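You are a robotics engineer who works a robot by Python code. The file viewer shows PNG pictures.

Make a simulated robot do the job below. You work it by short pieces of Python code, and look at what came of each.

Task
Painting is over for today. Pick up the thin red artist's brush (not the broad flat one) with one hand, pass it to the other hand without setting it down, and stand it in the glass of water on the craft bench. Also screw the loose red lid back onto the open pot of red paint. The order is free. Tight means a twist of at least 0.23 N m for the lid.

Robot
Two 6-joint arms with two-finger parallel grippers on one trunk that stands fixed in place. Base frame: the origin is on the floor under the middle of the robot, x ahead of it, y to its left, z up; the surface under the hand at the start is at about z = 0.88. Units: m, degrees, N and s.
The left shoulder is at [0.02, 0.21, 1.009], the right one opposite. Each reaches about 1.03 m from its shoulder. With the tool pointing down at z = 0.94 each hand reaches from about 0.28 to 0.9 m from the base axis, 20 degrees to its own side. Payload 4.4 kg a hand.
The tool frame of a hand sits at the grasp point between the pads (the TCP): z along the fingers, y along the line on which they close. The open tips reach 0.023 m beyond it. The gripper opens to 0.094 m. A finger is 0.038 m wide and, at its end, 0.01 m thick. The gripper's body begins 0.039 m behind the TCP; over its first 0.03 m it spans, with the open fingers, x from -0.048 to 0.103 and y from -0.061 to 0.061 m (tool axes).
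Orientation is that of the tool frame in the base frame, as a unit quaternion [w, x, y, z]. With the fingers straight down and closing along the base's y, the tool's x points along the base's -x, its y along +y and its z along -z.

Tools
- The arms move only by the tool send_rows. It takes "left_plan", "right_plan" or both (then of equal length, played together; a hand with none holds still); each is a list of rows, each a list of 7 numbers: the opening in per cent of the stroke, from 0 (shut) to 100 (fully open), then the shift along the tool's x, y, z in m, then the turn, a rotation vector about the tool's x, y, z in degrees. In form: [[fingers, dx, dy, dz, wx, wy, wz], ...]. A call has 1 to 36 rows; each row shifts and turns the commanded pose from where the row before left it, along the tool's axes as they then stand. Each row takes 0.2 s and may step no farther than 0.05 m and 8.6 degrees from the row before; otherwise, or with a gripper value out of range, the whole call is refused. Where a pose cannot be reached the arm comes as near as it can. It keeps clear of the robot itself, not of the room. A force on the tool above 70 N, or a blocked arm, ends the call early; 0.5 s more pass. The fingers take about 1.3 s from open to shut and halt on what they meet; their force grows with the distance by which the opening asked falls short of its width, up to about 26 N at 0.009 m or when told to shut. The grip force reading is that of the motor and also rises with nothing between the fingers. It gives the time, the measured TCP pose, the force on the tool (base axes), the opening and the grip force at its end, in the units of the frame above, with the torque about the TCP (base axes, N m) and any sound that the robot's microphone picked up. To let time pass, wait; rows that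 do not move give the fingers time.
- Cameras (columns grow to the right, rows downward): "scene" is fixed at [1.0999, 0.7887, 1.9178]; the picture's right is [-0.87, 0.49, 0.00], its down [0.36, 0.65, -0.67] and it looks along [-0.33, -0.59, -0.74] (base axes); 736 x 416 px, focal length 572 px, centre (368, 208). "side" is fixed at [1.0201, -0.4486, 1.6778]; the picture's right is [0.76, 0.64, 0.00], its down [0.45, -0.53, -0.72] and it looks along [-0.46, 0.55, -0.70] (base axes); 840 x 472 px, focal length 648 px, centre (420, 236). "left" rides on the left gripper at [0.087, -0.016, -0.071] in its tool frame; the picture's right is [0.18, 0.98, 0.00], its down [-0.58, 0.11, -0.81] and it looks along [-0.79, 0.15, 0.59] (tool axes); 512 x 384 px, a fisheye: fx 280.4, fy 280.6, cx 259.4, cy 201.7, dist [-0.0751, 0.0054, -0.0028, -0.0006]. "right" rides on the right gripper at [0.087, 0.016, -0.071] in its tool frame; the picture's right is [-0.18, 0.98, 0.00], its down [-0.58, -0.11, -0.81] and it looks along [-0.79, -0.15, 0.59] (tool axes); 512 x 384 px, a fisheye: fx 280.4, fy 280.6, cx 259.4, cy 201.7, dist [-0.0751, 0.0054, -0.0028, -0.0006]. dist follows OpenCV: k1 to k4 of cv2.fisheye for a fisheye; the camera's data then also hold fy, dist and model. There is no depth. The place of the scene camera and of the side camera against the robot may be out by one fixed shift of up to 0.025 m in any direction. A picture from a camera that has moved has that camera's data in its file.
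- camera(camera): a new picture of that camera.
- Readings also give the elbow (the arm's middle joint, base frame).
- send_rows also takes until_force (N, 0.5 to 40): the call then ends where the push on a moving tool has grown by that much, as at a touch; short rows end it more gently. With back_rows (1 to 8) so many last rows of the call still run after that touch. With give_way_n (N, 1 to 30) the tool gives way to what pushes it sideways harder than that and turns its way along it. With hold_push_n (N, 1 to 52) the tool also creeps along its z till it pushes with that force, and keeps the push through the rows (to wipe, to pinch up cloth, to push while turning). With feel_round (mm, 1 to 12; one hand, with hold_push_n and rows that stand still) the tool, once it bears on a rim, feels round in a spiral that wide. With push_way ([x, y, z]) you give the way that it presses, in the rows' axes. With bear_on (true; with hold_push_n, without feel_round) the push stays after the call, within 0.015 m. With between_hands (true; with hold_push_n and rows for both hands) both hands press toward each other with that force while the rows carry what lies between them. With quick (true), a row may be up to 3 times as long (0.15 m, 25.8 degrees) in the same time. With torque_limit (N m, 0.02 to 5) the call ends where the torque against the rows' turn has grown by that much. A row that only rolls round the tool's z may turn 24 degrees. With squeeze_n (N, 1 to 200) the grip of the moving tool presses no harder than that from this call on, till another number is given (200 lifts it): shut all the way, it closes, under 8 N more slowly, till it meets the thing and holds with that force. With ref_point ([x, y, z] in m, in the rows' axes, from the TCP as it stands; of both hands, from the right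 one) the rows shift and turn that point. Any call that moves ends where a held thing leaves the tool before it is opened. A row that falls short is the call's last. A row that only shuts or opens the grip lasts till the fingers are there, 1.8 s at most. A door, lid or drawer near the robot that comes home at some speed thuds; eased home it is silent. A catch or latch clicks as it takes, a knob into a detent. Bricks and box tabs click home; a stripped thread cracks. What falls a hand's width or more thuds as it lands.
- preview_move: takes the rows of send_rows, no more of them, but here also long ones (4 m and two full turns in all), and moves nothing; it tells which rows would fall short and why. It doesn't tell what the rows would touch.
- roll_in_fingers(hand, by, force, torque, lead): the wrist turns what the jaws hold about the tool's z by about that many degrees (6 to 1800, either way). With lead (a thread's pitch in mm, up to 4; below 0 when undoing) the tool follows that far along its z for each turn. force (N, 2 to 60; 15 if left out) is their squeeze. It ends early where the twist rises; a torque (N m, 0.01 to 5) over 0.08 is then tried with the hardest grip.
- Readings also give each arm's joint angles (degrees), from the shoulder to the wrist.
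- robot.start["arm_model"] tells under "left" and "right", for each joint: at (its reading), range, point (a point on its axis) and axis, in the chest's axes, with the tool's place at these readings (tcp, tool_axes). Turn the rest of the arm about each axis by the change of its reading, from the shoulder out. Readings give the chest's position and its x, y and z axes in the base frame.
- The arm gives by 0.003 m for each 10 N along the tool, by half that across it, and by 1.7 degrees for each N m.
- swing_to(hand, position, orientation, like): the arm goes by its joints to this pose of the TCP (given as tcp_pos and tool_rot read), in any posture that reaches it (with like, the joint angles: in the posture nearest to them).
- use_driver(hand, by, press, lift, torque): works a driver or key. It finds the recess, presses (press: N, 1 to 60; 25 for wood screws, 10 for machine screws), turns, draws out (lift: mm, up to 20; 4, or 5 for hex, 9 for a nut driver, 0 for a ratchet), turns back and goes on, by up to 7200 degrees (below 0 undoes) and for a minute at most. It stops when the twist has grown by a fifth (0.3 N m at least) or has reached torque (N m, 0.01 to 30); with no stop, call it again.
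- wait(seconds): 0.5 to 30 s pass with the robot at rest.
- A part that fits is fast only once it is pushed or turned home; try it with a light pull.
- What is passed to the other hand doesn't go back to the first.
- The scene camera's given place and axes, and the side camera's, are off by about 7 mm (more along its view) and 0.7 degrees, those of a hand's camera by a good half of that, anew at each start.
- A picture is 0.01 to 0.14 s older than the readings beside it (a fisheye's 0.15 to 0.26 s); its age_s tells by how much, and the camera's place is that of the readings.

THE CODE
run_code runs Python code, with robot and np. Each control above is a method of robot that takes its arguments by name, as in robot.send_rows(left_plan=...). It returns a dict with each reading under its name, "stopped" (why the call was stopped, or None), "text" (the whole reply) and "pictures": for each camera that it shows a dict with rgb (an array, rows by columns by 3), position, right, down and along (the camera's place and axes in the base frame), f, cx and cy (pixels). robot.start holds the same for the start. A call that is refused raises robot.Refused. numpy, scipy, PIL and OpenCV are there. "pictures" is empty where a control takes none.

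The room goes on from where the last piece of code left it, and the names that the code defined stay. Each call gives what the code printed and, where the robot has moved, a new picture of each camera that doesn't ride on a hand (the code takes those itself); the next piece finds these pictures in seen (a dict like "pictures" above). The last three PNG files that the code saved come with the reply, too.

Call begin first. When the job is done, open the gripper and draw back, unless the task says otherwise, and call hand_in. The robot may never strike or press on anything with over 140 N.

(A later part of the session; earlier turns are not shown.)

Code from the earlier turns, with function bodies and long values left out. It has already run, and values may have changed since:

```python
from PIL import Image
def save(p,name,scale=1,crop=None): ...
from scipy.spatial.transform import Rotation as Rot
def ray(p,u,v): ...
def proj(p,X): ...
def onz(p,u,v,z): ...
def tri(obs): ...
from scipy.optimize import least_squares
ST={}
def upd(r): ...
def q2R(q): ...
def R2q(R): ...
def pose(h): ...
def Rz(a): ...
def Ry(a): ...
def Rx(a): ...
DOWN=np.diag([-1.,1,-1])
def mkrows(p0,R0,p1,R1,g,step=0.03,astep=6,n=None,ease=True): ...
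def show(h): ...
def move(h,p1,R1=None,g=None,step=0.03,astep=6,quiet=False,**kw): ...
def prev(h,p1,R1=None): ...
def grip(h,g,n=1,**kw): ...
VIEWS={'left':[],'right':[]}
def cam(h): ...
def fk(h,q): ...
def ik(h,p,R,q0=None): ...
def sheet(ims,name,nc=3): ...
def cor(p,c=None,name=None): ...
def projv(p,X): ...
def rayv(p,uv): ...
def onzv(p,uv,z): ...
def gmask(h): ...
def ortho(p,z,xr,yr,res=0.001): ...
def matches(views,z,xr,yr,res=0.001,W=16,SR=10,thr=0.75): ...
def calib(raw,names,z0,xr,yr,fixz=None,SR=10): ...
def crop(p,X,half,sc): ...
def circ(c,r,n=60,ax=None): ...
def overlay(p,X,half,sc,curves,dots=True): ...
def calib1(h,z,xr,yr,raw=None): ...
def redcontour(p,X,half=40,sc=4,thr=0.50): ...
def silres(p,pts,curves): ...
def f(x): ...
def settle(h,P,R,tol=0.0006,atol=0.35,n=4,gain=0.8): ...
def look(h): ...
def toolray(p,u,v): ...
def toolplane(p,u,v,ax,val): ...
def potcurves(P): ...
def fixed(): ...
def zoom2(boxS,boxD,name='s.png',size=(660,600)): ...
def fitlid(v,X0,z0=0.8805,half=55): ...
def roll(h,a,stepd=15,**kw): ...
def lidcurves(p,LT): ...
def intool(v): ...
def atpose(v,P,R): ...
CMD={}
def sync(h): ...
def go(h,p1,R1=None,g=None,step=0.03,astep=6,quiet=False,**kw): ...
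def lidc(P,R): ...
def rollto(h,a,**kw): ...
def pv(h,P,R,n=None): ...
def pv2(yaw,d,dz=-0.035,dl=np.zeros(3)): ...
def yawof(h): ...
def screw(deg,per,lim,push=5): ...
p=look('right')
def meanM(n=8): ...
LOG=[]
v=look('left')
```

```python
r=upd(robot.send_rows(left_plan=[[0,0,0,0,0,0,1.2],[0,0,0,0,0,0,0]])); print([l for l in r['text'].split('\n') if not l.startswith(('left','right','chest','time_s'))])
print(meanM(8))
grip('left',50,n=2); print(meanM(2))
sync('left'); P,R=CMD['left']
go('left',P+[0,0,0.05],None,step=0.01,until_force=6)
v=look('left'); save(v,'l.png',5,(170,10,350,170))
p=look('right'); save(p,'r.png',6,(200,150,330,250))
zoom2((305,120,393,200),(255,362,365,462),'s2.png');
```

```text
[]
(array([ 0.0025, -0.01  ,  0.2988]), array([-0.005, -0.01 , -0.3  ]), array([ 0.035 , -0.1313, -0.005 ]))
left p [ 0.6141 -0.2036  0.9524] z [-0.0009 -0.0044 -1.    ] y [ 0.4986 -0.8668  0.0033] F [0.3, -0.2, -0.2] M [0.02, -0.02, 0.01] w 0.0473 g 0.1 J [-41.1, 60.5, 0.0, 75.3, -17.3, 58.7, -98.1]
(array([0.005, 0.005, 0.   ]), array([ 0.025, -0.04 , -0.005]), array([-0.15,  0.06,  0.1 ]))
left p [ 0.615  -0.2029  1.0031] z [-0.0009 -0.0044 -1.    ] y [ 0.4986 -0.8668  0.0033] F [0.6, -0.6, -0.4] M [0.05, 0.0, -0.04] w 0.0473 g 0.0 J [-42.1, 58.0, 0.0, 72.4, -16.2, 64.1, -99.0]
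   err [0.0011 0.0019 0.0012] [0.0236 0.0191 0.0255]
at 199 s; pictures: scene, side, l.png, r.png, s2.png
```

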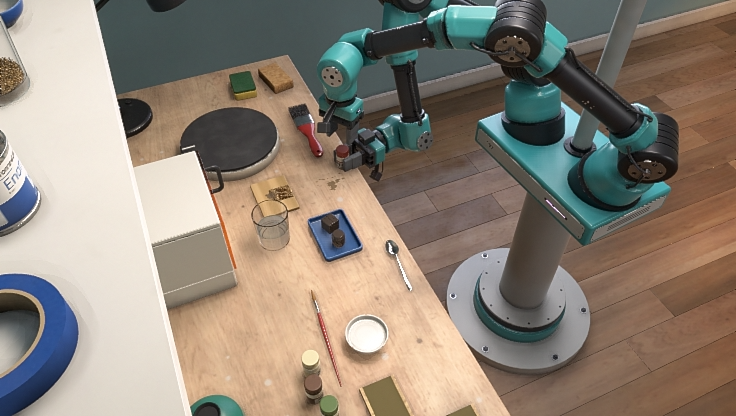

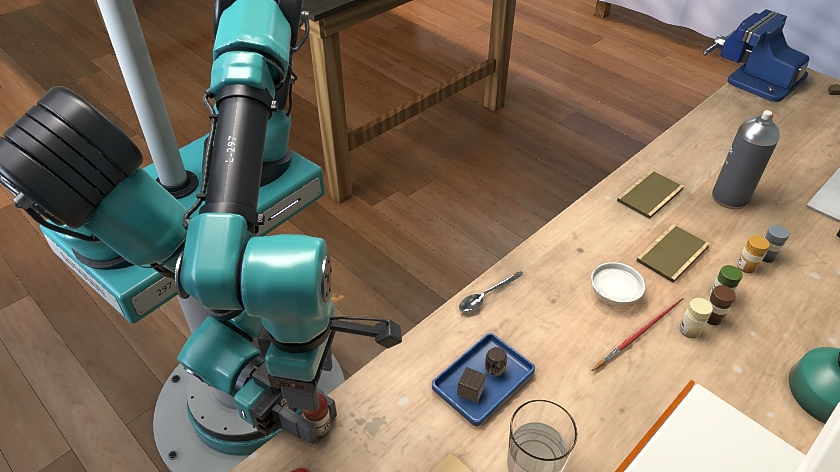

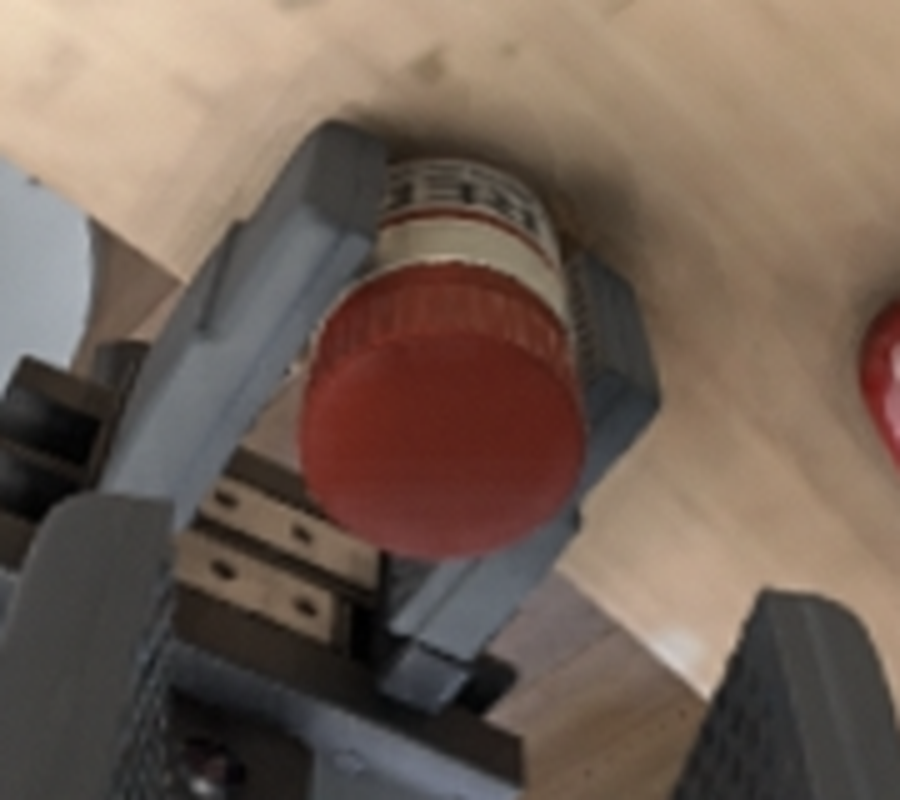

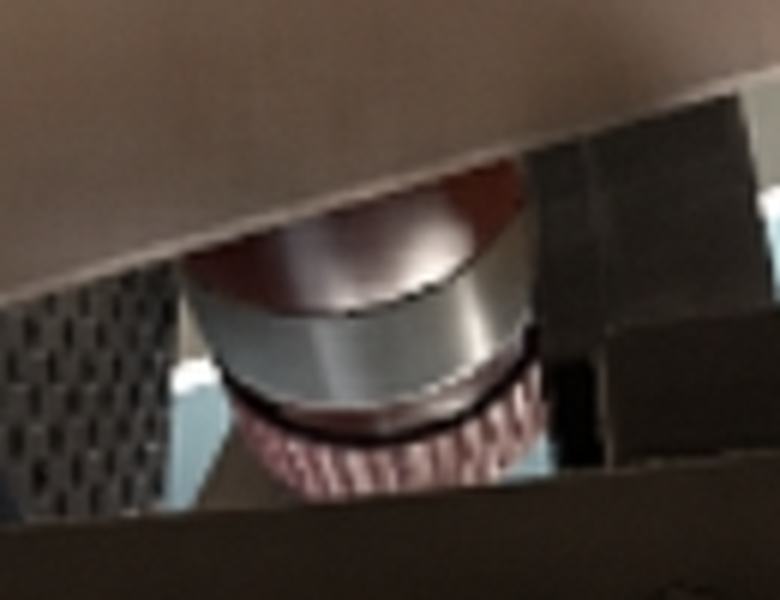

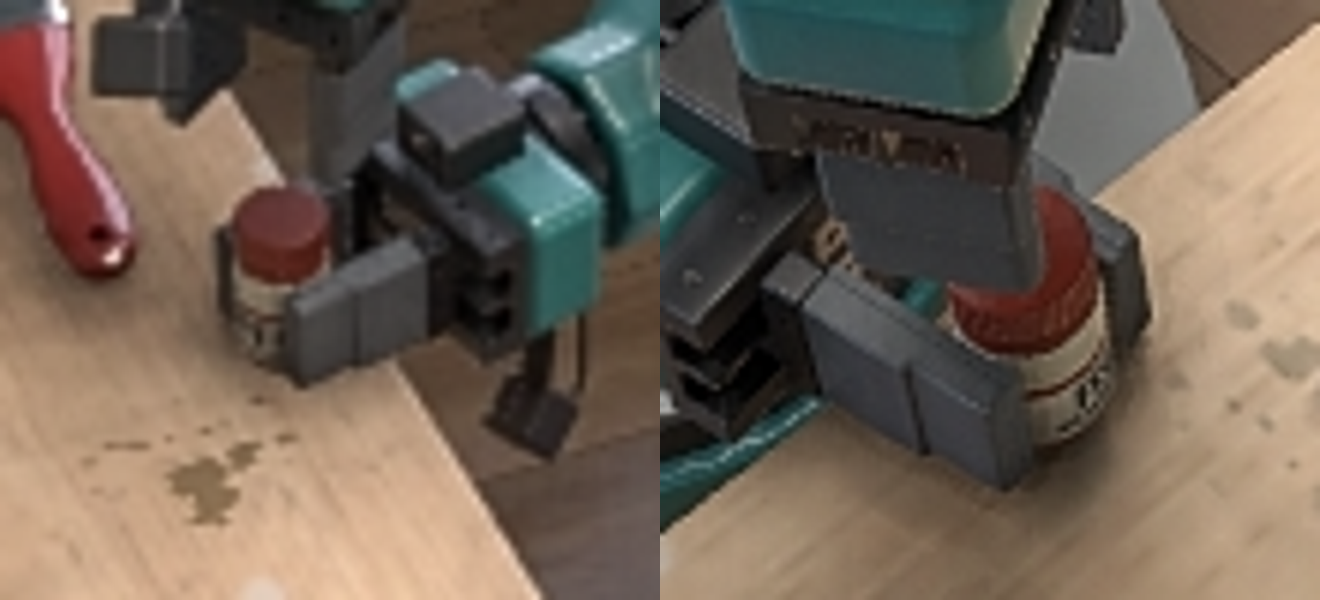

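```python
go('left',[0.63,-0.17,1.06],None,step=0.02)
go('left',[0.72,0.18,1.08],Rz(-80)@DOWN,step=0.03)
grip('right',45,n=2); grip('right',70,n=2)
sync('right'); P,R=CMD['right']
go('right',P-R[:,2]*0.055+[0,0,0.004],None,step=0.01,until_force=5)
P,R=CMD['right']
go('right',[0.55,-0.22,1.06],None,step=0.025)
zoom2((305,120,393,200),(255,362,365,462),'s2.png');
```

```text
left p [ 0.6308 -0.1665  1.0615] z [-0.0009 -0.0044 -1.    ] y [ 0.4986 -0.8668  0.0033] F [0.8, -0.6, 0.0] M [-0.01, -0.02, -0.05] w 0.0473 g 0.1 J [-40.5, 54.1, 0.0, 69.6, -15.8, 70.2, -102.4]
   err [0.0008 0.0035 0.0015] [0.0236 0.0191 0.0255]
left p [0.7207 0.1825 1.0815] z [-0.001  -0.0043 -1.    ] y [ 0.9854  0.1705 -0.0018] F [0.9, -0.1, 0.1] M [-0.01, -0.01, 0.0] w 0.0473 g 0.0 J [-14.3, 41.9, 0.0, 72.8, -20.2, 71.6, -58.2]
   err [0.0007 0.0025 0.0015] [-0.2492  0.0595 -0.1834]
right p [ 0.6033 -0.2054  0.9025] z [ 0.9915  0.1299 -0.0014] y [-0.1299  0.9915  0.0001] F [0.1, -0.7, 0.0] M [0.02, 0.0, 0.01] w 0.0421 g 0.0 J [-2.3, 48.6, 0.0, 134.3, -4.8, -90.3, -20.1]
right p [ 0.6033 -0.2054  0.9025] z [ 0.9912  0.1327 -0.0014] y [-0.1327  0.9912  0.0001] F [0.3, -0.6, 0.5] M [0.01, -0.03, -0.02] w 0.066 g 0.1 J [-2.3, 48.6, 0.0, 134.3, -4.8, -90.3, -20.1]
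right p [ 0.5502 -0.2116  0.9059] z [ 0.9912  0.1326 -0.0028] y [-0.1326  0.9912  0.0002] F [-0.2, -0.1, -1.0] M [-0.03, -0.04, -0.04] w 0.066 g 0.0 J [-1.7, 47.4, 0.0, 142.9, -5.4, -97.7, -20.9]
   err [0.0015 0.0009 0.0009] [0.0163 0.0945 0.0459]
right p [ 0.5504 -0.2195  1.0613] z [ 0.9912  0.1327 -0.0014] y [-0.1327  0.9912  0.0001] F [0.9, -0.6, -0.3] M [0.04, 0.02, -0.02] w 0.066 g 0.0 J [-9.2, 23.6, 0.0, 143.0, 2.2, -73.9, -20.4]
   err [0.0004 0.0005 0.0013] [0.0216 0.0138 0.0513]
at 210 s; pictures: scene, side, s2.png
```

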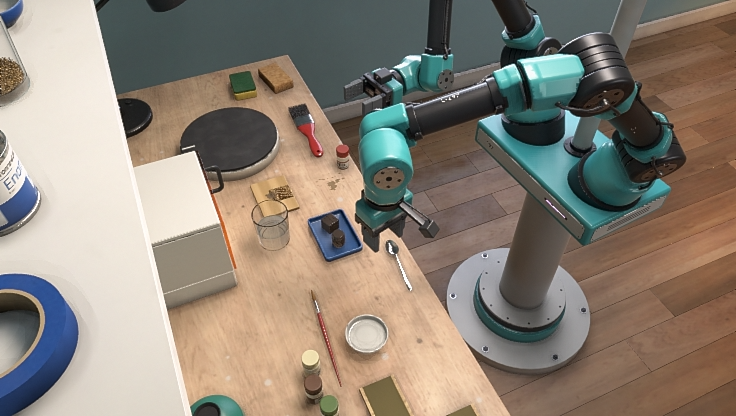

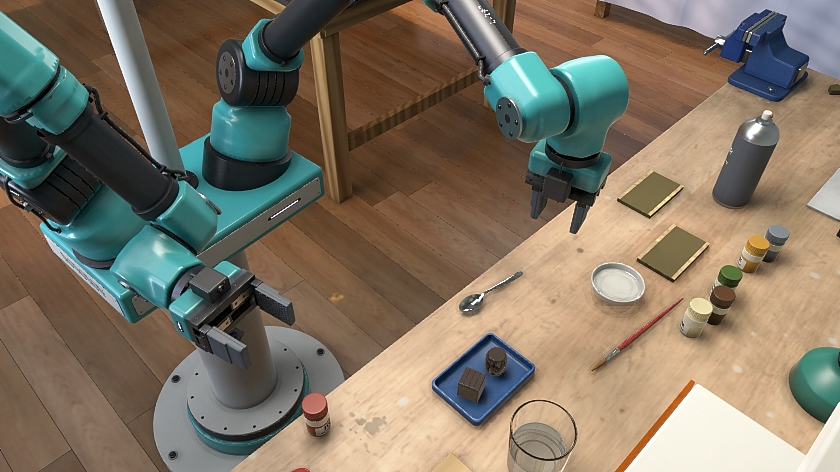

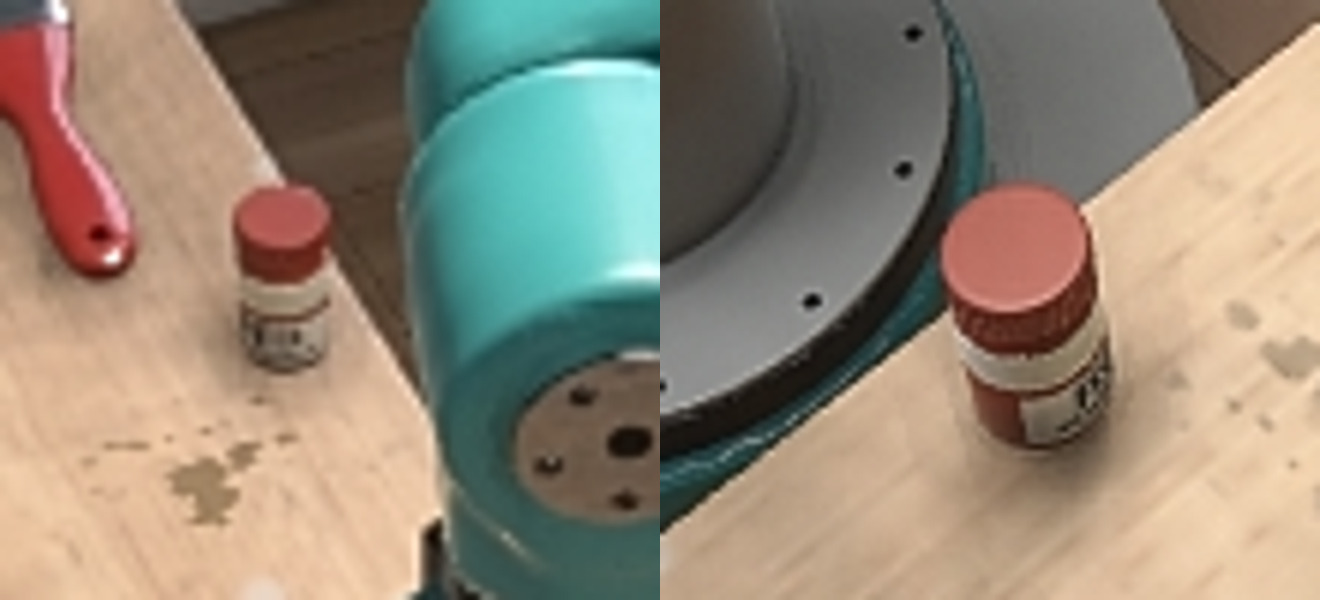

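```python
P,R=CMD['left']; CMD['left']=(P+[0.0007,0.002,0.001],R)
xr=(0.80,0.96);yr=(0.09,0.37)
ims=[ortho(cor(VIEWS['left'][i]),0.884,xr,yr,0.0004)[0] for i in (1,2,3,6)]
sheet(ims,'s.png',2)
G0=np.array([0.868,-0.065,0.965]); ims=[];OFF=[]
GV=[cor(VIEWS['right'][i]) for i in (0,8,9)]
for v in GV:
    im,o=crop(v,G0-[0,0,0.03],70,4); ims.append(im); OFF.append(o)
sheet(ims,'s2.png'); print(OFF)
```

```text
[(331, 59), (220, 71), (188, 88)]
at 210 s; pictures: s.png, s2.png
```

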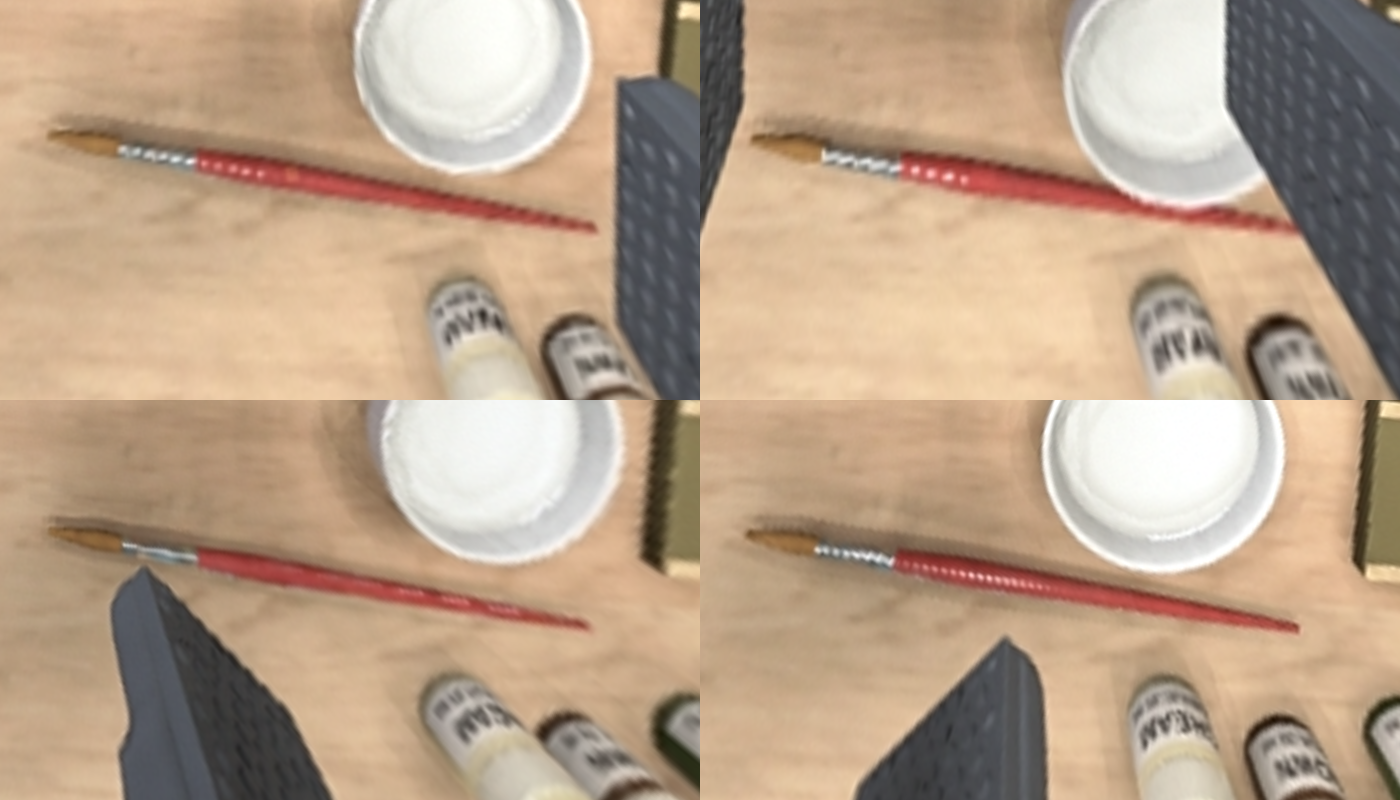

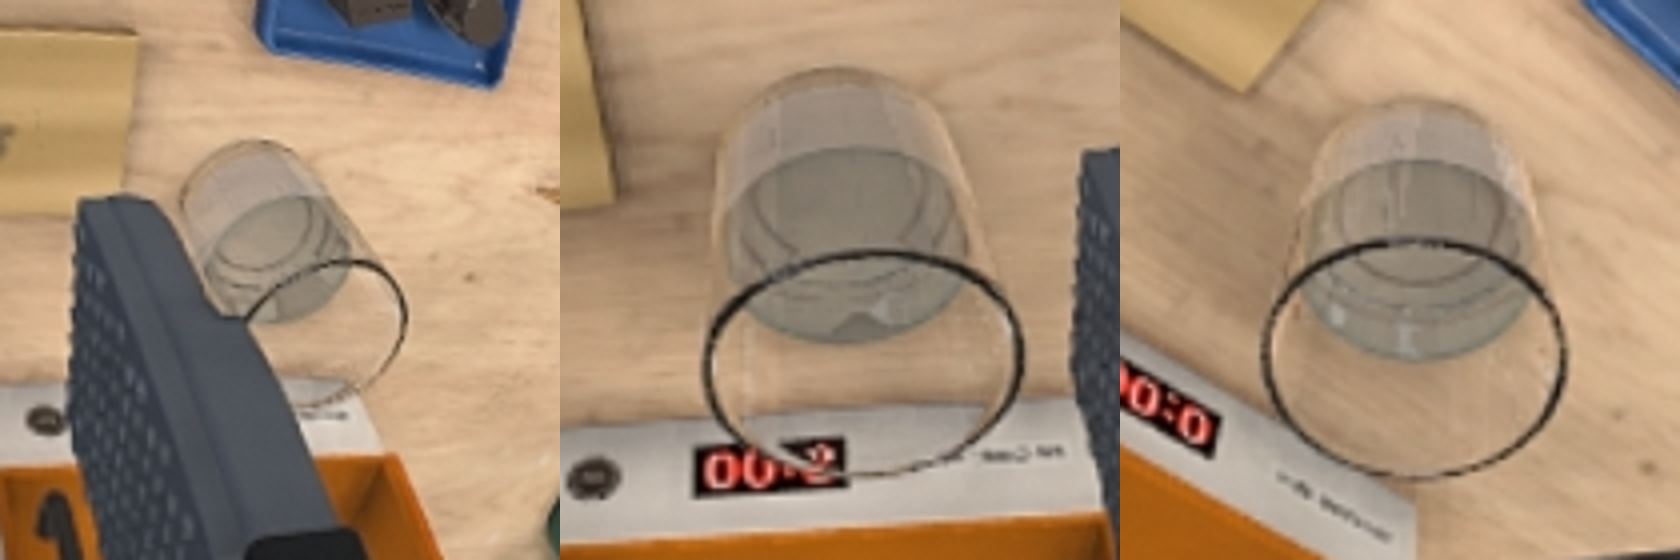

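```python
rim=[[(350,260),(405,310),(380,370),(330,400),(250,316),(300,274)],
[(310,252),(460,355),(146,370),(310,474),(190,295),(425,290),(425,428)],
[(295,241),(443,355),(144,360),(295,478),(185,280),(405,280),(400,442)]]
def f(x):
    return np.concatenate([np.linalg.norm(onzv(v,(np.array(pts)+.5)/4-.5+o,x[2])[:,:2]-x[:2],axis=1)-x[3] for v,pts,o in zip(GV,rim,OFF)])*1000
s=least_squares(f,[0.868,-0.065,0.965,0.038],x_scale=0.001); print('glass',s.x,np.std(s.fun)); GL=s.x
print('base front',onz(GV[1],220+280/4,71+68/4,0.88),onz(GV[2],188+295/4,88+100/4,0.88))
BT=np.array([0.8536,0.1092,0.8855]);BE=np.array([0.8912,0.3288,0.883]); bd=(BE-BT);bd[2]=0;bd/=np.linalg.norm(bd)
byaw=np.degrees(np.arctan2(bd[1],bd[0])); print(byaw)
def pickpose(tilt,s=0.075,ztip=0.8825):
    R=Rz(byaw)@DOWN
    R=Rot.from_rotvec(-bd*np.radians(tilt)).as_matrix()@R
    G=BT+bd*s; G[2]=0.8855
    P=G-R[:,2]*(0.023-(G[2]-ztip))
    return P,R
for t in (0,3,4,5,6,8):
    P,R=pickpose(t); print(t,P,R[:,2],R[:,0],ik('left',P,R,[-10,70,0,30,-20,90,100]),pv('left',P,R,n=8)[:150])
def hpose(yaw,pitch,up):
    R=Rz(yaw)@Ry(-(90-pitch))@DOWN
    return R@Rz(180) if up else R
HB=np.array([0.68,0.05,1.12])
for yaw in (40,55):
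    RLh=hpose(-yaw,0,False); print('L',yaw,ik('left',HB-RLh[:,2]*0.018,RLh,[-10,40,0,110,50,-70,0]))
    RRh=hpose(yaw,25,True)
    for q0 in ([-10,40,0,110,-50,-60,160],[-10,40,0,110,-50,-60,-160],[-10,40,0,110,100,60,0]):
        print('R',yaw,ik('right',HB+[0,0,0.06]-RRh[:,2]*0.008,RRh,q0))
for yaw in (0,20,40):
  for q0 in ([-10,40,0,110,-50,-60,160],[-10,40,0,110,-50,-60,-160],[-10,40,0,110,100,60,0]):
    print('G',yaw,ik('right',np.array([0.86,-0.065,1.03]),hpose(yaw,25,True),q0))
```

```text
glass [ 0.8659 -0.0612  0.9725  0.0388] 0.7361062039634192
base front [ 0.835  -0.0558  0.88  ] [ 0.841  -0.0801  0.88  ]
80.28400864284119
0 [0.8663 0.1831 0.9055] [ 0.  0. -1.] [-0.1688 -0.9857  0.    ] (array([ -7.9,  80.9,   0. ,  15. , -20. ,  86.8,  89.8]), 2.1) every row is in reach
3 [0.8652 0.1833 0.9055] [ 0.0516 -0.0088 -0.9986] [-0.1688 -0.9857 -0.    ] (array([ -7.9,  74. ,   0. ,  30.4, -20.4,  76.1,  92.7]), 0.0) every row is in reach
4 [0.8649 0.1834 0.9055] [ 0.0688 -0.0118 -0.9976] [-0.1688 -0.9857 -0.    ] (array([ -7.9,  72.6,   0. ,  33.7, -20.6,  73.4,  93.3]), 0.0) every row is in reach
5 [0.8645 0.1834 0.9054] [ 0.0859 -0.0147 -0.9962] [-0.1688 -0.9857 -0.    ] (array([ -7.8,  71.3,   0. ,  36.5, -20.8,  71. ,  93.9]), 0.0) every row is in reach
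6 [0.8642 0.1835 0.9054] [ 0.103  -0.0176 -0.9945] [-0.1688 -0.9857 -0.    ] (array([ -7.8,  70.2,   0. ,  38.9, -21.1,  68.7,  94.4]), 0.0) every row is in reach
8 [0.8635 0.1836 0.9053] [ 0.1372 -0.0235 -0.9903] [-0.1688 -0.9857 -0.    ] (array([ -7.8,  68.4,   0. ,  43.3, -21.7,  64.4,  95.5]), 0.0) every row is in reach
L 40 (array([-14.7,  30.2,   0. , 121.6, -29.6, -51.9,  -1.8]), 0.0)
R 40 (array([-30.2,  29.2,   0. , 100.4,   1.1,  -2.9, 159.8]), 0.0)
R 40 (array([ -28.6,   28.8,    0. ,  105. ,  -27.9,   -6.7, -172. ]), 8.37)
R 40 (array([-29.7,  29.5,   0. ,  96.3,  21.2,   0.9, 139.5]), 0.0)
L 55 (array([ -8.1,  31.5,   0. , 118.9, -56.6, -54.7,  13.6]), 0.0)
R 55 (array([-29.8,  28.9,   0. , 104.7, -19.1,  -6.4, 172. ]), 41.62)
R 55 (array([ -20.5,   29.4,    0. ,  107.5,  -81.3,  -19.8, -132.1]), 0.0)
R 55 (array([-23.8,  31.1,   0. ,  87. ,  50.3,  22.6, 101.6]), 0.0)
G 0 (array([-15.1,  52.4,   0. ,  68. ,  77.8, -22.6,  91.4]), 0.0)
G 0 (array([ -12.9,   50.9,    0. ,   78.3,  -16.9,   -5.4, -172. ]), 84.2)
G 0 (array([-15.1,  52.4,   0. ,  68. ,  77.8, -22.6,  91.4]), 0.0)
G 20 (array([-13. ,  50.9,   0. ,  70.6,  52.1,  -3. , 107.7]), 2.98)
G 20 (array([ -12.8,   50.3,    0. ,   81.6,  -27.5,   -8.4, -172. ]), 28.21)
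G 20 (array([ -6.4,  50.9,   0. ,  70.3, 125. ,   2.9,  31.5]), 3.31)
G 40 (array([-13.5,  49.8,   0. ,  84. , -22.9, -11.3, 172. ]), 36.37)
G 40 (array([  -7.7,   50.3,    0. ,   85.5,  -69.4,  -19.1, -144.6]), 0.0)
G 40 (array([-9. , 52.2,  0. , 63.8, 54.4, 20.9, 95.4]), 0.0)
at 210 s; pictures: scene, side
```

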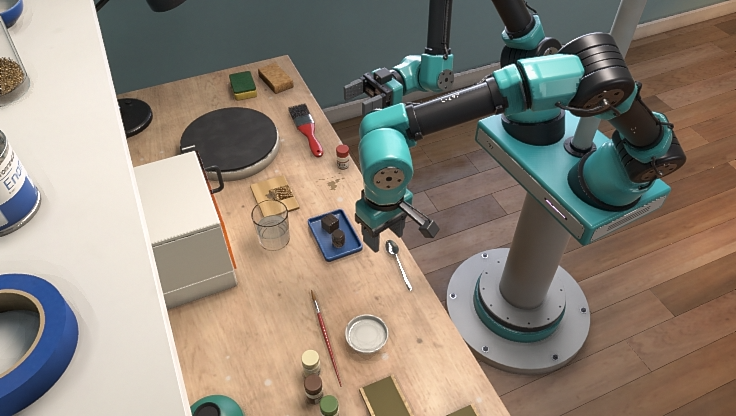

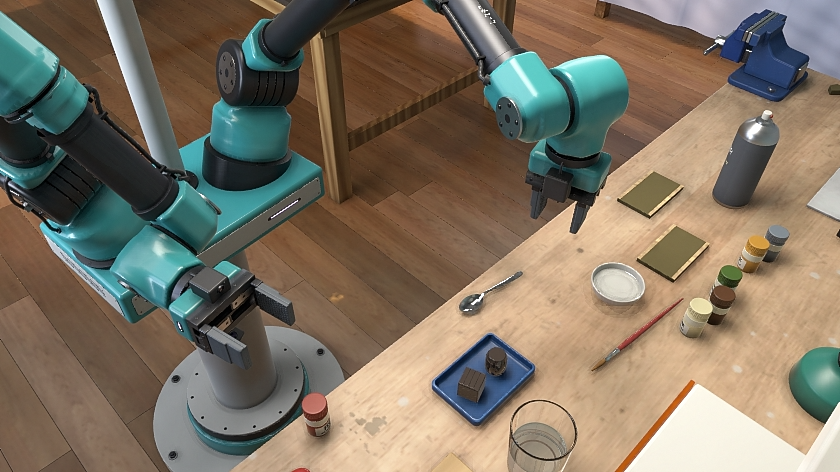

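```python
PP,RP=pickpose(3,s=0.078)
go('left',[0.76,0.183,1.02],Rz(0)@DOWN,g=30,astep=8)
go('left',[0.82,0.184,0.99],RP,astep=8,step=0.02)
print(pv('left',PP+[-0.002,0,0.035],RP,n=6))
go('left',PP+[-0.002,0,0.035],RP,step=0.012,until_force=6)
upd(robot.wait(seconds=0.5))
v=look('left'); w=atpose(v,*CMD['left']); save(v,'l.png',2)
line=np.linspace(BT,BE,40)
Image.fromarray(overlay(w,BT+bd*0.078,110,4,[line])).save('s.png')
```

```text
left p [0.7608 0.1829 1.0198] z [-0.004  0.    -1.   ] y [0. 1. 0.] F [-0.6, 1.4, 0.1] M [-0.01, -0.02, 0.01] w 0.0284 g 0.0 J [-12.0, 49.5, 0.0, 66.9, -20.9, 69.6, 20.5]
   err [ 0.0008 -0.0001 -0.0002] [0.     0.2292 0.    ]
left p [0.8205 0.1825 0.9903] z [ 0.0492 -0.0055 -0.9988] y [-0.9851  0.1648 -0.0494] F [0.2, 0.3, -0.7] M [0.0, 0.03, 0.05] w 0.0284 g 0.1 J [-10.4, 59.0, 0.0, 51.2, -21.0, 71.7, 97.4]
   err [ 0.0005 -0.0015  0.0003] [0.1796 0.1389 0.2264]
every row is in reach
left p [0.8635 0.1869 0.94  ] z [ 0.0479 -0.0041 -0.9988] y [-0.9844  0.1691 -0.0479] F [0.2, -0.2, 0.1] M [-0.01, 0.0, -0.03] w 0.0284 g 0.1 J [-8.5, 72.4, 0.0, 29.0, -20.3, 79.4, 92.2]
   err [-0.0002  0.0006 -0.0005] [ 0.2734  0.2102 -0.0207]
at 219 s; pictures: scene, side, l.png, s.png
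```

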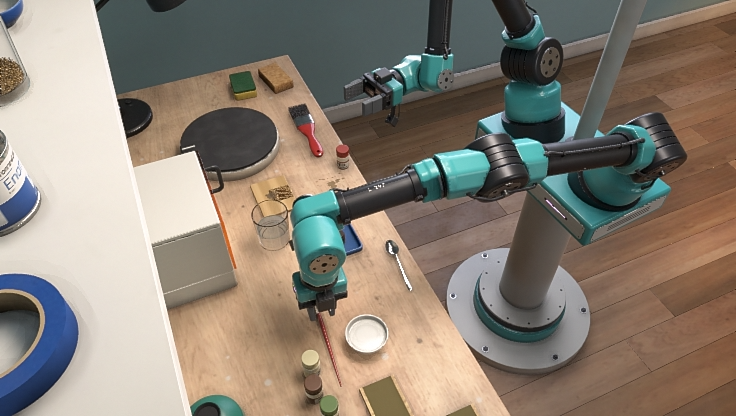

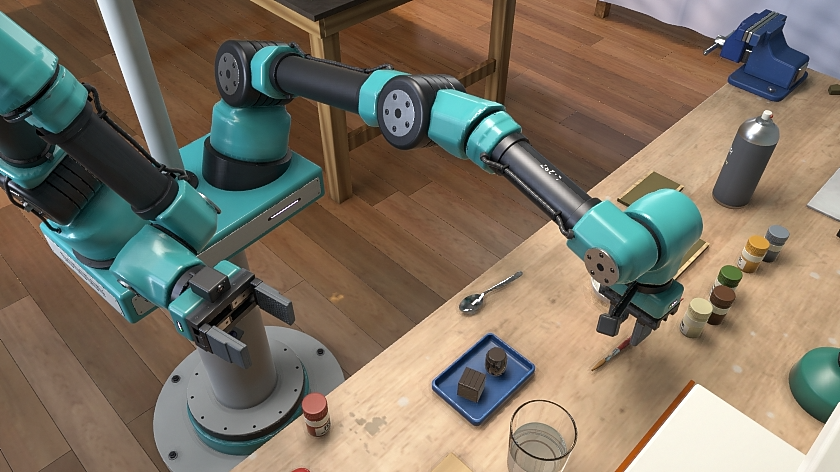

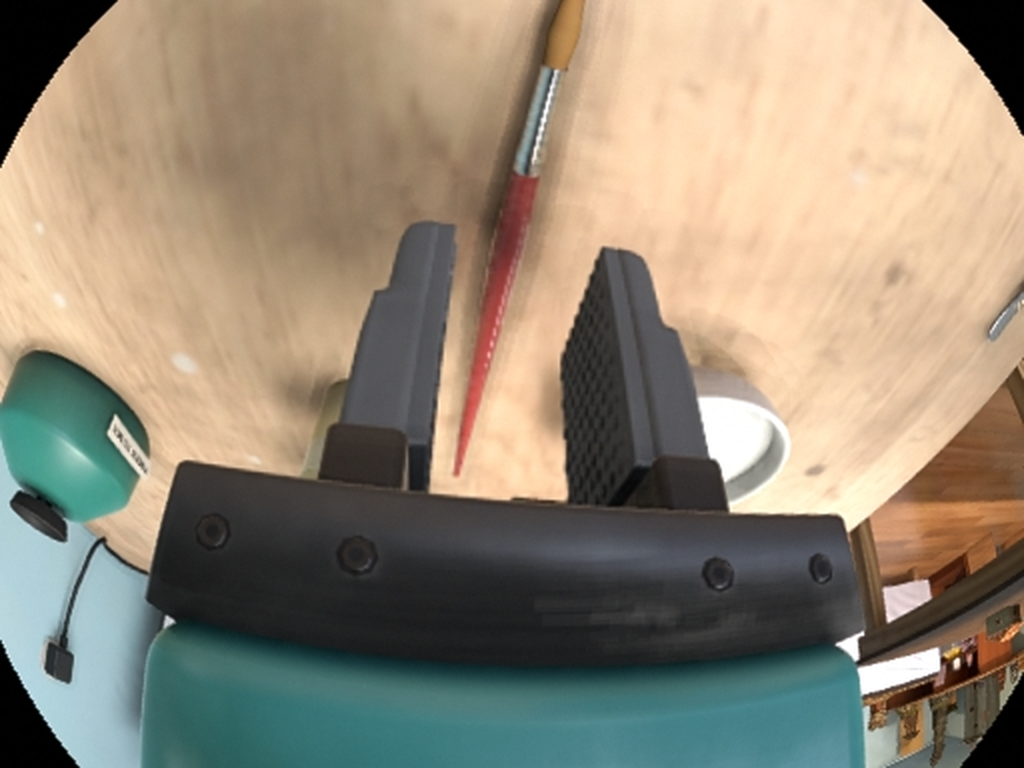

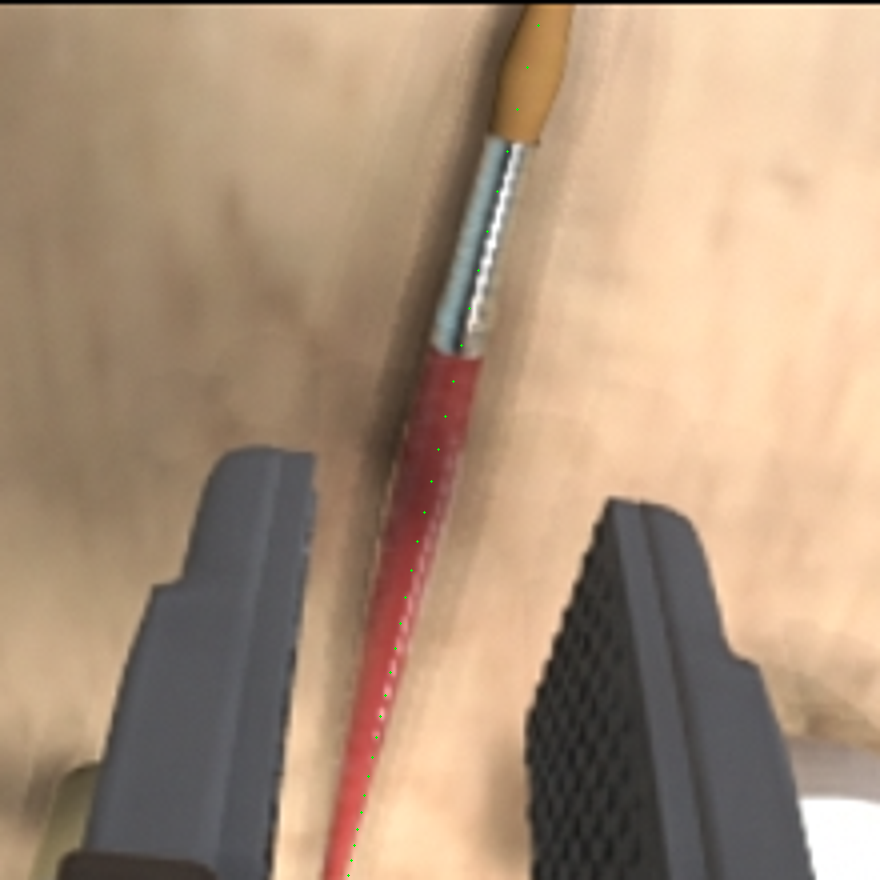

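```python
BE=BE+[0.002,0,0]; BT=BT+[-0.0005,0,0]; bd=(BE-BT);bd[2]=0;bd/=np.linalg.norm(bd); byaw=np.degrees(np.arctan2(bd[1],bd[0]))
PP,RP=pickpose(3,s=0.084)
go('left',PP+[-0.0005,0,0.012],RP,g=21,step=0.008,until_force=4)
r=go('left',PP+[0,0,-0.005],RP,step=0.001,until_force=3)
v=look('left'); save(v,'l.png',2)
```

```text
left p [0.8664 0.1913 0.9183] z [ 0.0492 -0.0058 -0.9988] y [-0.9829  0.1774 -0.0494] F [0.0, 0.1, -1.5] M [0.0, -0.03, 0.01] w 0.0193 g 0.0 J [-7.6, 73.8, 0.0, 28.7, -20.4, 78.0, 91.3]
   err [-0.0003 -0.0007  0.0008] [0.1992 0.1341 0.1256]
STOPPED stopped in row 19 (left hand): the force on the tool changed by as much as was asked; the commanded pose now lies on the row's line, as far along as the tool got
["stopped in row 19 (left hand): the force on the tool changed by as much as was asked; the commanded pose now lies on the row's line, as far along as the tool got"]
left p [0.8669 0.1905 0.9036] z [ 0.0492 -0.0058 -0.9988] y [-0.9829  0.1774 -0.0494] F [-0.4, -0.2, 0.2] M [0.03, 0.03, -0.01] w 0.0194 g 0.0 J [-7.3, 74.5, 0.0, 29.2, -20.5, 76.8, 91.4]
   err [ 0.0009  0.0005 -0.0002] [ 0.0066  0.0074 -0.0469]
at 225 s; pictures: scene, side, l.png
```

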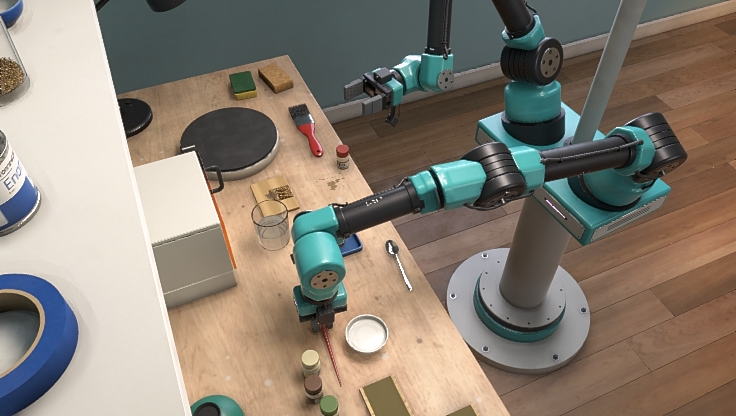

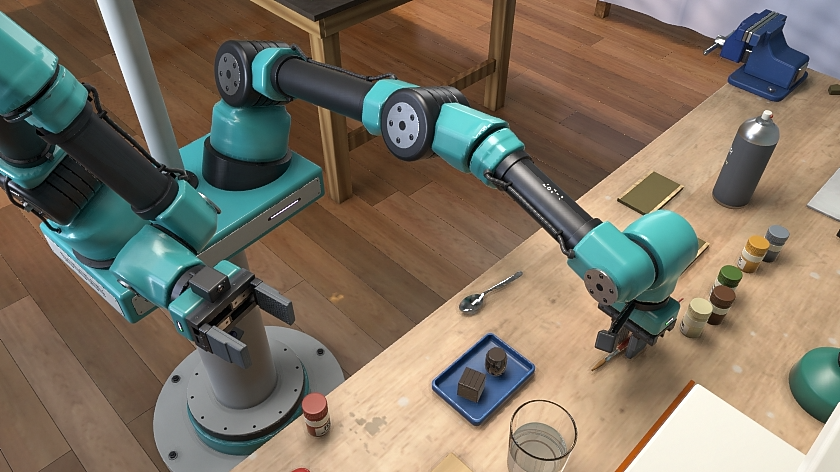

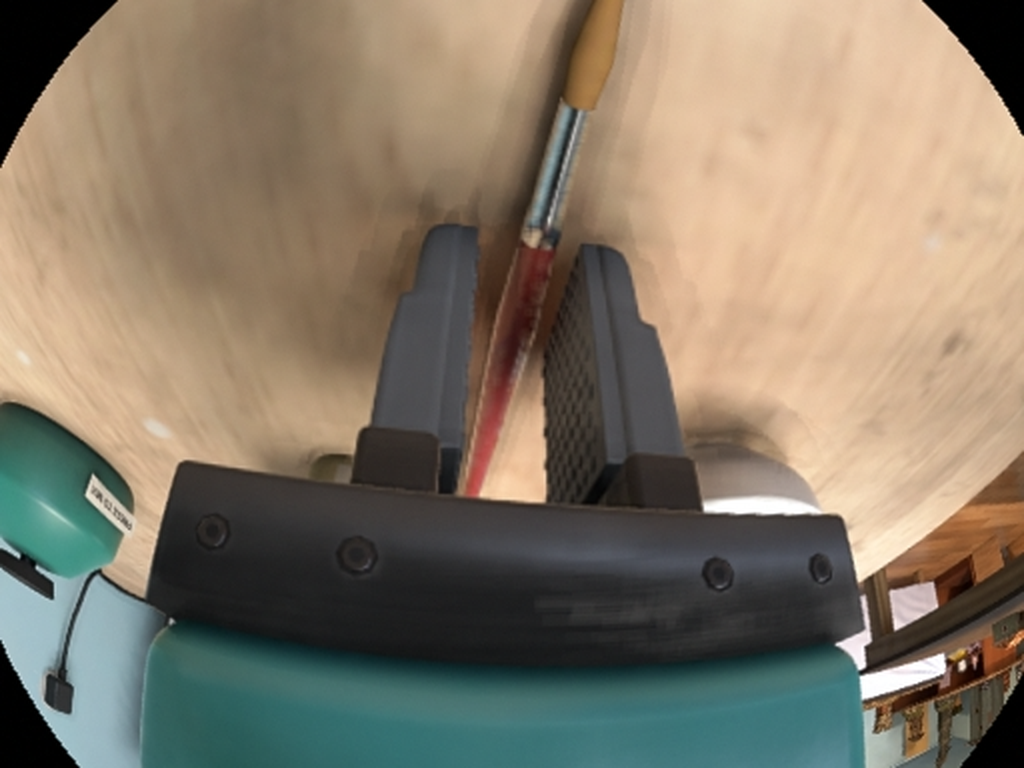

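```python
grip('left',0,n=4,squeeze_n=16)
v0=look('left')
P,R=CMD['left']
go('left',P+[-0.002,0,0.02],None,step=0.005)
v1=look('left')
sheet([np.array(Image.fromarray(a['rgb']).crop((160,0,380,260)).resize((660,780),Image.BICUBIC)) for a in (v0,v1)],'s.png',2)
```

```text
left p [0.8669 0.1904 0.9036] z [ 0.0492 -0.0058 -0.9988] y [-0.9829  0.1774 -0.0494] F [-0.6, 0.9, 0.3] M [0.02, -0.01, 0.01] w 0.0079 g 19.3 J [-7.3, 74.5, 0.0, 29.2, -20.5, 76.8, 91.4]
left p [0.8655 0.1899 0.9234] z [ 0.0492 -0.0058 -0.9988] y [-0.9829  0.1774 -0.0494] F [0.0, 0.4, 0.2] M [0.01, -0.02, 0.02] w 0.0079 g 19.3 J [-7.9, 73.4, 0.0, 28.9, -20.3, 78.3, 91.4]
   err [ 0.0015 -0.0001 -0.0004] [ 0.0066  0.0074 -0.0469]
at 228 s; pictures: scene, side, s.png
```

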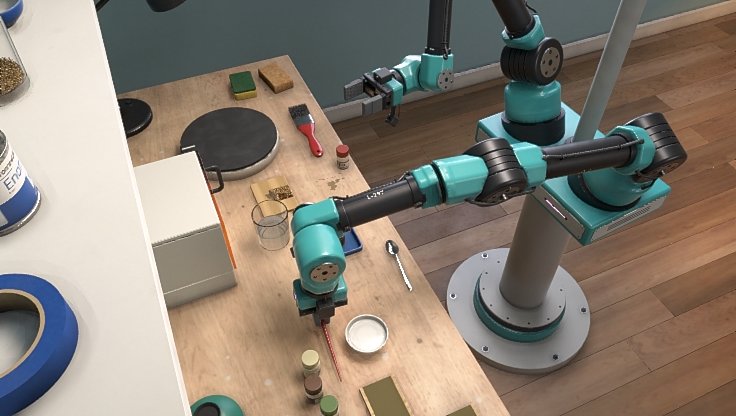

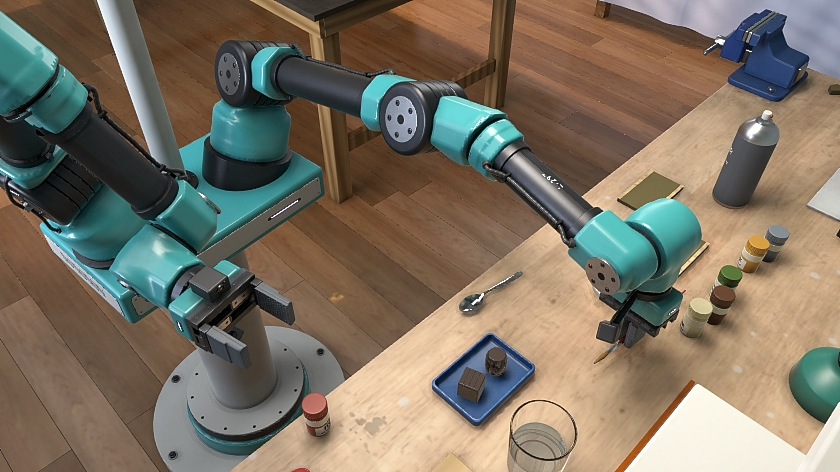

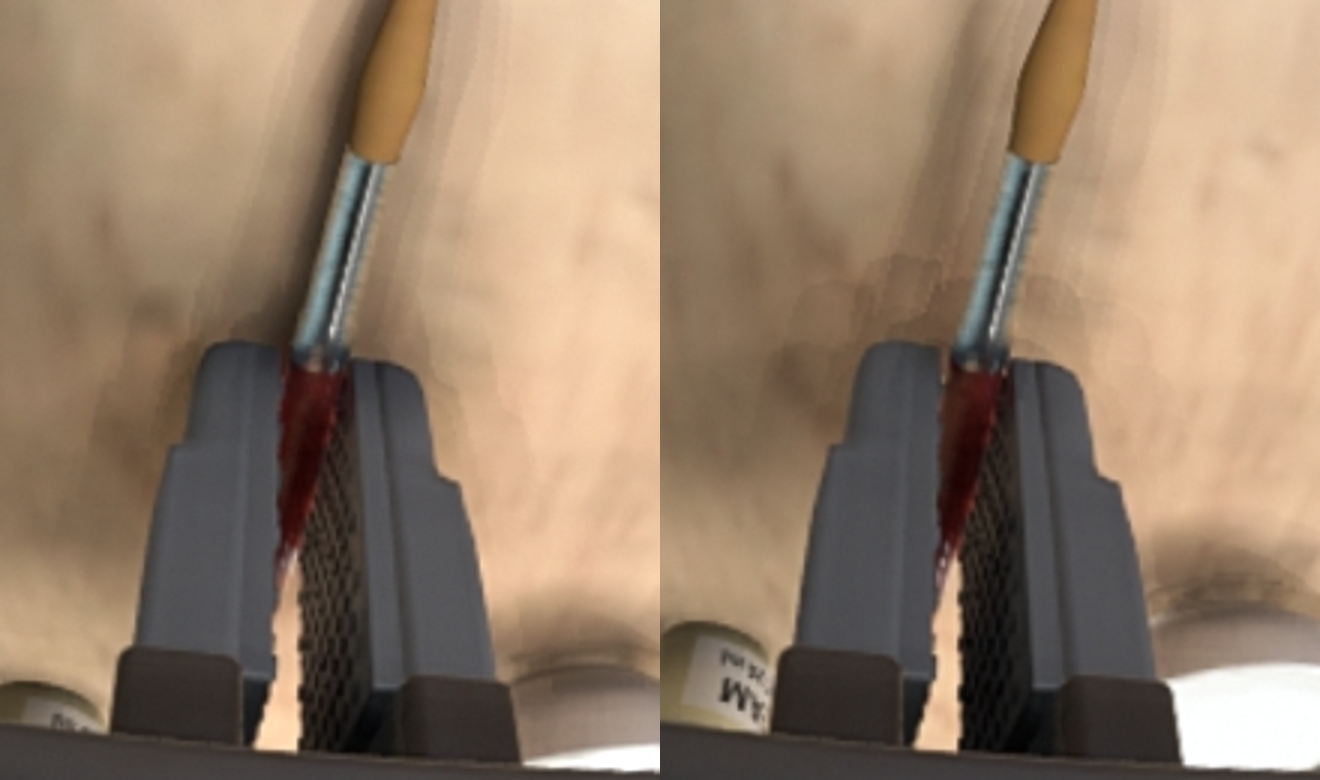

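```python
P,R=CMD['left']
go('left',P+[-0.012,0,0.045],None,step=0.012)
go('left',[0.72,0.22,1.13],None,step=0.025)
HB=np.array([0.68,0.05,1.12]); PIT=35
RLh=hpose(-55,0,False); PLh=HB-RLh[:,2]*0.0195
RRh=hpose(58,PIT,True); PRh=HB+[0,0,0.072]-RRh[:,2]*0.006
qL,e=ik('left',PLh,RLh,[-10,40,0,110,-50,-60,10]); print(qL,e)
for back in (0,0.05,0.12):
    print(back,ik('right',PRh-RRh[:,2]*back,RRh,[-20,30,0,90,50,30,100]))
for yaw in (30,45,58):
  for z in (1.14,1.04):
    print('G',yaw,z,ik('right',np.array([0.86,-0.065,z]),hpose(yaw,PIT,True),[-10,50,0,60,50,30,100]))
```

```text
left p [0.854  0.1908 0.969 ] z [ 0.0492 -0.0058 -0.9988] y [-0.9829  0.1774 -0.0494] F [-0.7, -0.2, -0.4] M [-0.01, -0.01, 0.02] w 0.0079 g 18.5 J [-9.0, 68.0, 0.0, 34.2, -20.3, 78.7, 92.5]
   err [0.002  0.0008 0.0002] [ 0.0066  0.0074 -0.0469]
left p [0.7202 0.2217 1.1305] z [ 0.0492 -0.0058 -0.9988] y [-0.9829  0.1774 -0.0494] F [0.6, 0.6, -0.5] M [-0.03, -0.01, 0.02] w 0.0079 g 19.5 J [-13.0, 38.4, 0.0, 70.2, -20.7, 74.1, 98.4]
   err [0.0002 0.0017 0.0005] [ 0.0066  0.0074 -0.0469]
[ -7.9  31.4   0.  119.1 -56.7 -54.8  13.6] 0.0
0 (array([-26.9,  31.7,   0. ,  83.9,  25.4,  29.5, 125.4]), 0.0)
0.05 (array([-25.9,  26.6,   0. ,  86.6,  24.6,  32. , 125.8]), 0.0)
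0.12 (array([-24.3,  19.8,   0. ,  89. ,  23.4,  36.6, 126.6]), 0.0)
G 30 1.14 (array([-17.2,  46.4,   0. ,  66.2,  -4.9,  20.3, 162.3]), 0.0)
G 30 1.04 (array([-14.6,  50.5,   0. ,  71.9,   1.2,  10.4, 154.8]), 0.0)
G 45 1.14 (array([-14.3,  49.2,   0. ,  54.5,  19. ,  36.6, 131.1]), 0.0)
G 45 1.04 (array([-11.4,  52.8,   0. ,  60.5,  28. ,  28.8, 119.2]), 0.0)
G 58 1.14 (array([-12.1,  53.2,   0. ,  43.7,  26.6,  52.4, 118.4]), 0.0)
G 58 1.04 (array([ -9.3,  56. ,   0. ,  51.6,  32.8,  44.4, 108.1]), 0.0)
at 232 s; pictures: scene, side
```

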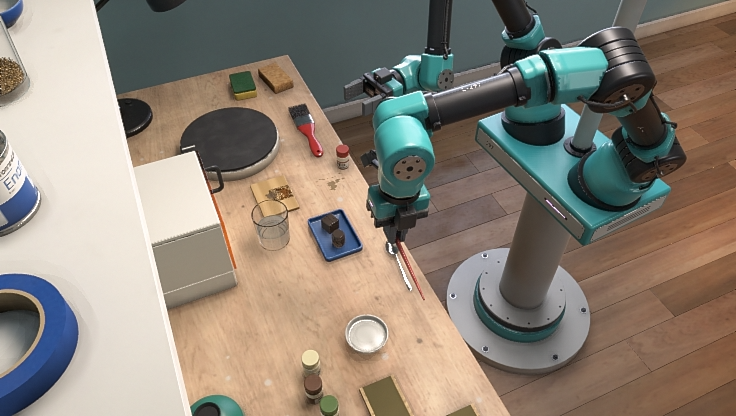

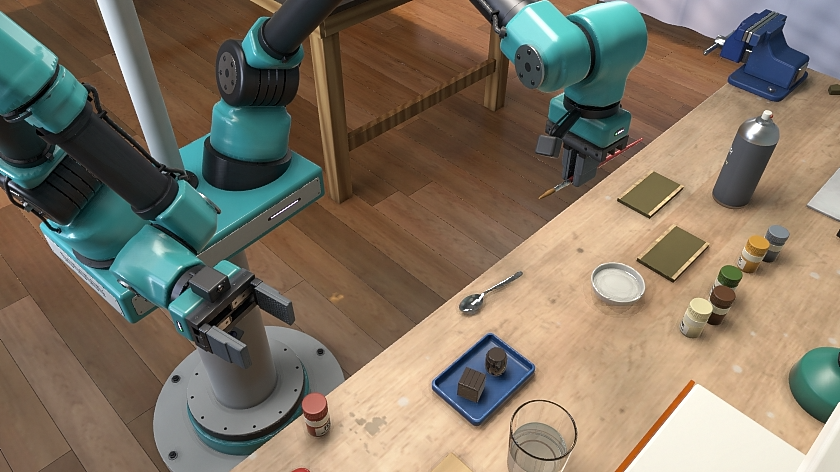

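```python
def swing(h,P,R,q0):
    q,e=ik(h,np.array(P),R,q0); assert e<1,(q,e)
    r=upd(robot.swing_to(hand=h,position=[float(a) for a in P],orientation=R2q(R),like=[float(a) for a in q]))
    CMD[h]=(np.array(P,float),R); print(r['stopped'],[l for l in r['text'].split('\n') if not l.startswith(('left','right','chest','time_s'))]); show(h)
go('right',[0.58,-0.22,1.17],None,g=40)
swing('right',[0.60,-0.16,1.24],RRh,[-20,20,0,90,25,35,125])
swing('left',PLh+[0,0.10,0.02],RLh,qL)
go('left',PLh,RLh,step=0.02)
v2=look('left')
sheet([np.array(Image.fromarray(a['rgb']).crop((160,0,380,260)).resize((660,780),Image.BICUBIC)) for a in (v1,v2)],'s.png',2)
```

```text
right p [ 0.5791 -0.2215  1.1712] z [ 0.9915  0.1299 -0.0042] y [-0.1299  0.9915  0.0003] F [-0.3, -0.2, -0.6] M [0.0, -0.01, -0.01] w 0.0379 g 0.0 J [-13.9, 12.2, 0.0, 132.4, 8.7, -52.2, -24.9]
   err [-0.0009 -0.0015  0.0012] [ 0.0108  0.1755 -0.1105]
None []
right p [ 0.6003 -0.1601  1.2407] z [ 0.4372  0.6936 -0.5725] y [ 0.8465 -0.5324  0.0014] F [0.3, 0.3, -0.8] M [0.0, 0.0, -0.04] w 0.0379 g 0.0 J [-12.0, 13.2, 0.0, 94.4, 31.3, 43.0, 111.3]
Traceback (most recent call last):
  File "code44", line 8, in <module>
    swing('left',PLh+[0,0.10,0.02],RLh,qL)
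    ~~~~~^^^^^^^^^^^^^^^^^^^^^^^^^^^^^^^^^
  File "code44", line 4, in swing
    r=upd(robot.swing_to(hand=h,position=[float(a) for a in P],orientation=R2q(R),like=[float(a) for a in q]))
          ~~~~~~~~~~~~~~^^^^^^^^^^^^^^^^^^^^^^^^^^^^^^^^^^^^^^^^^^^^^^^^^^^^^^^^^^^^^^^^^^^^^^^^^^^^^^^^^^^^^
Refused: it found no way there; nothing moved
at 237 s; pictures: scene, side
```

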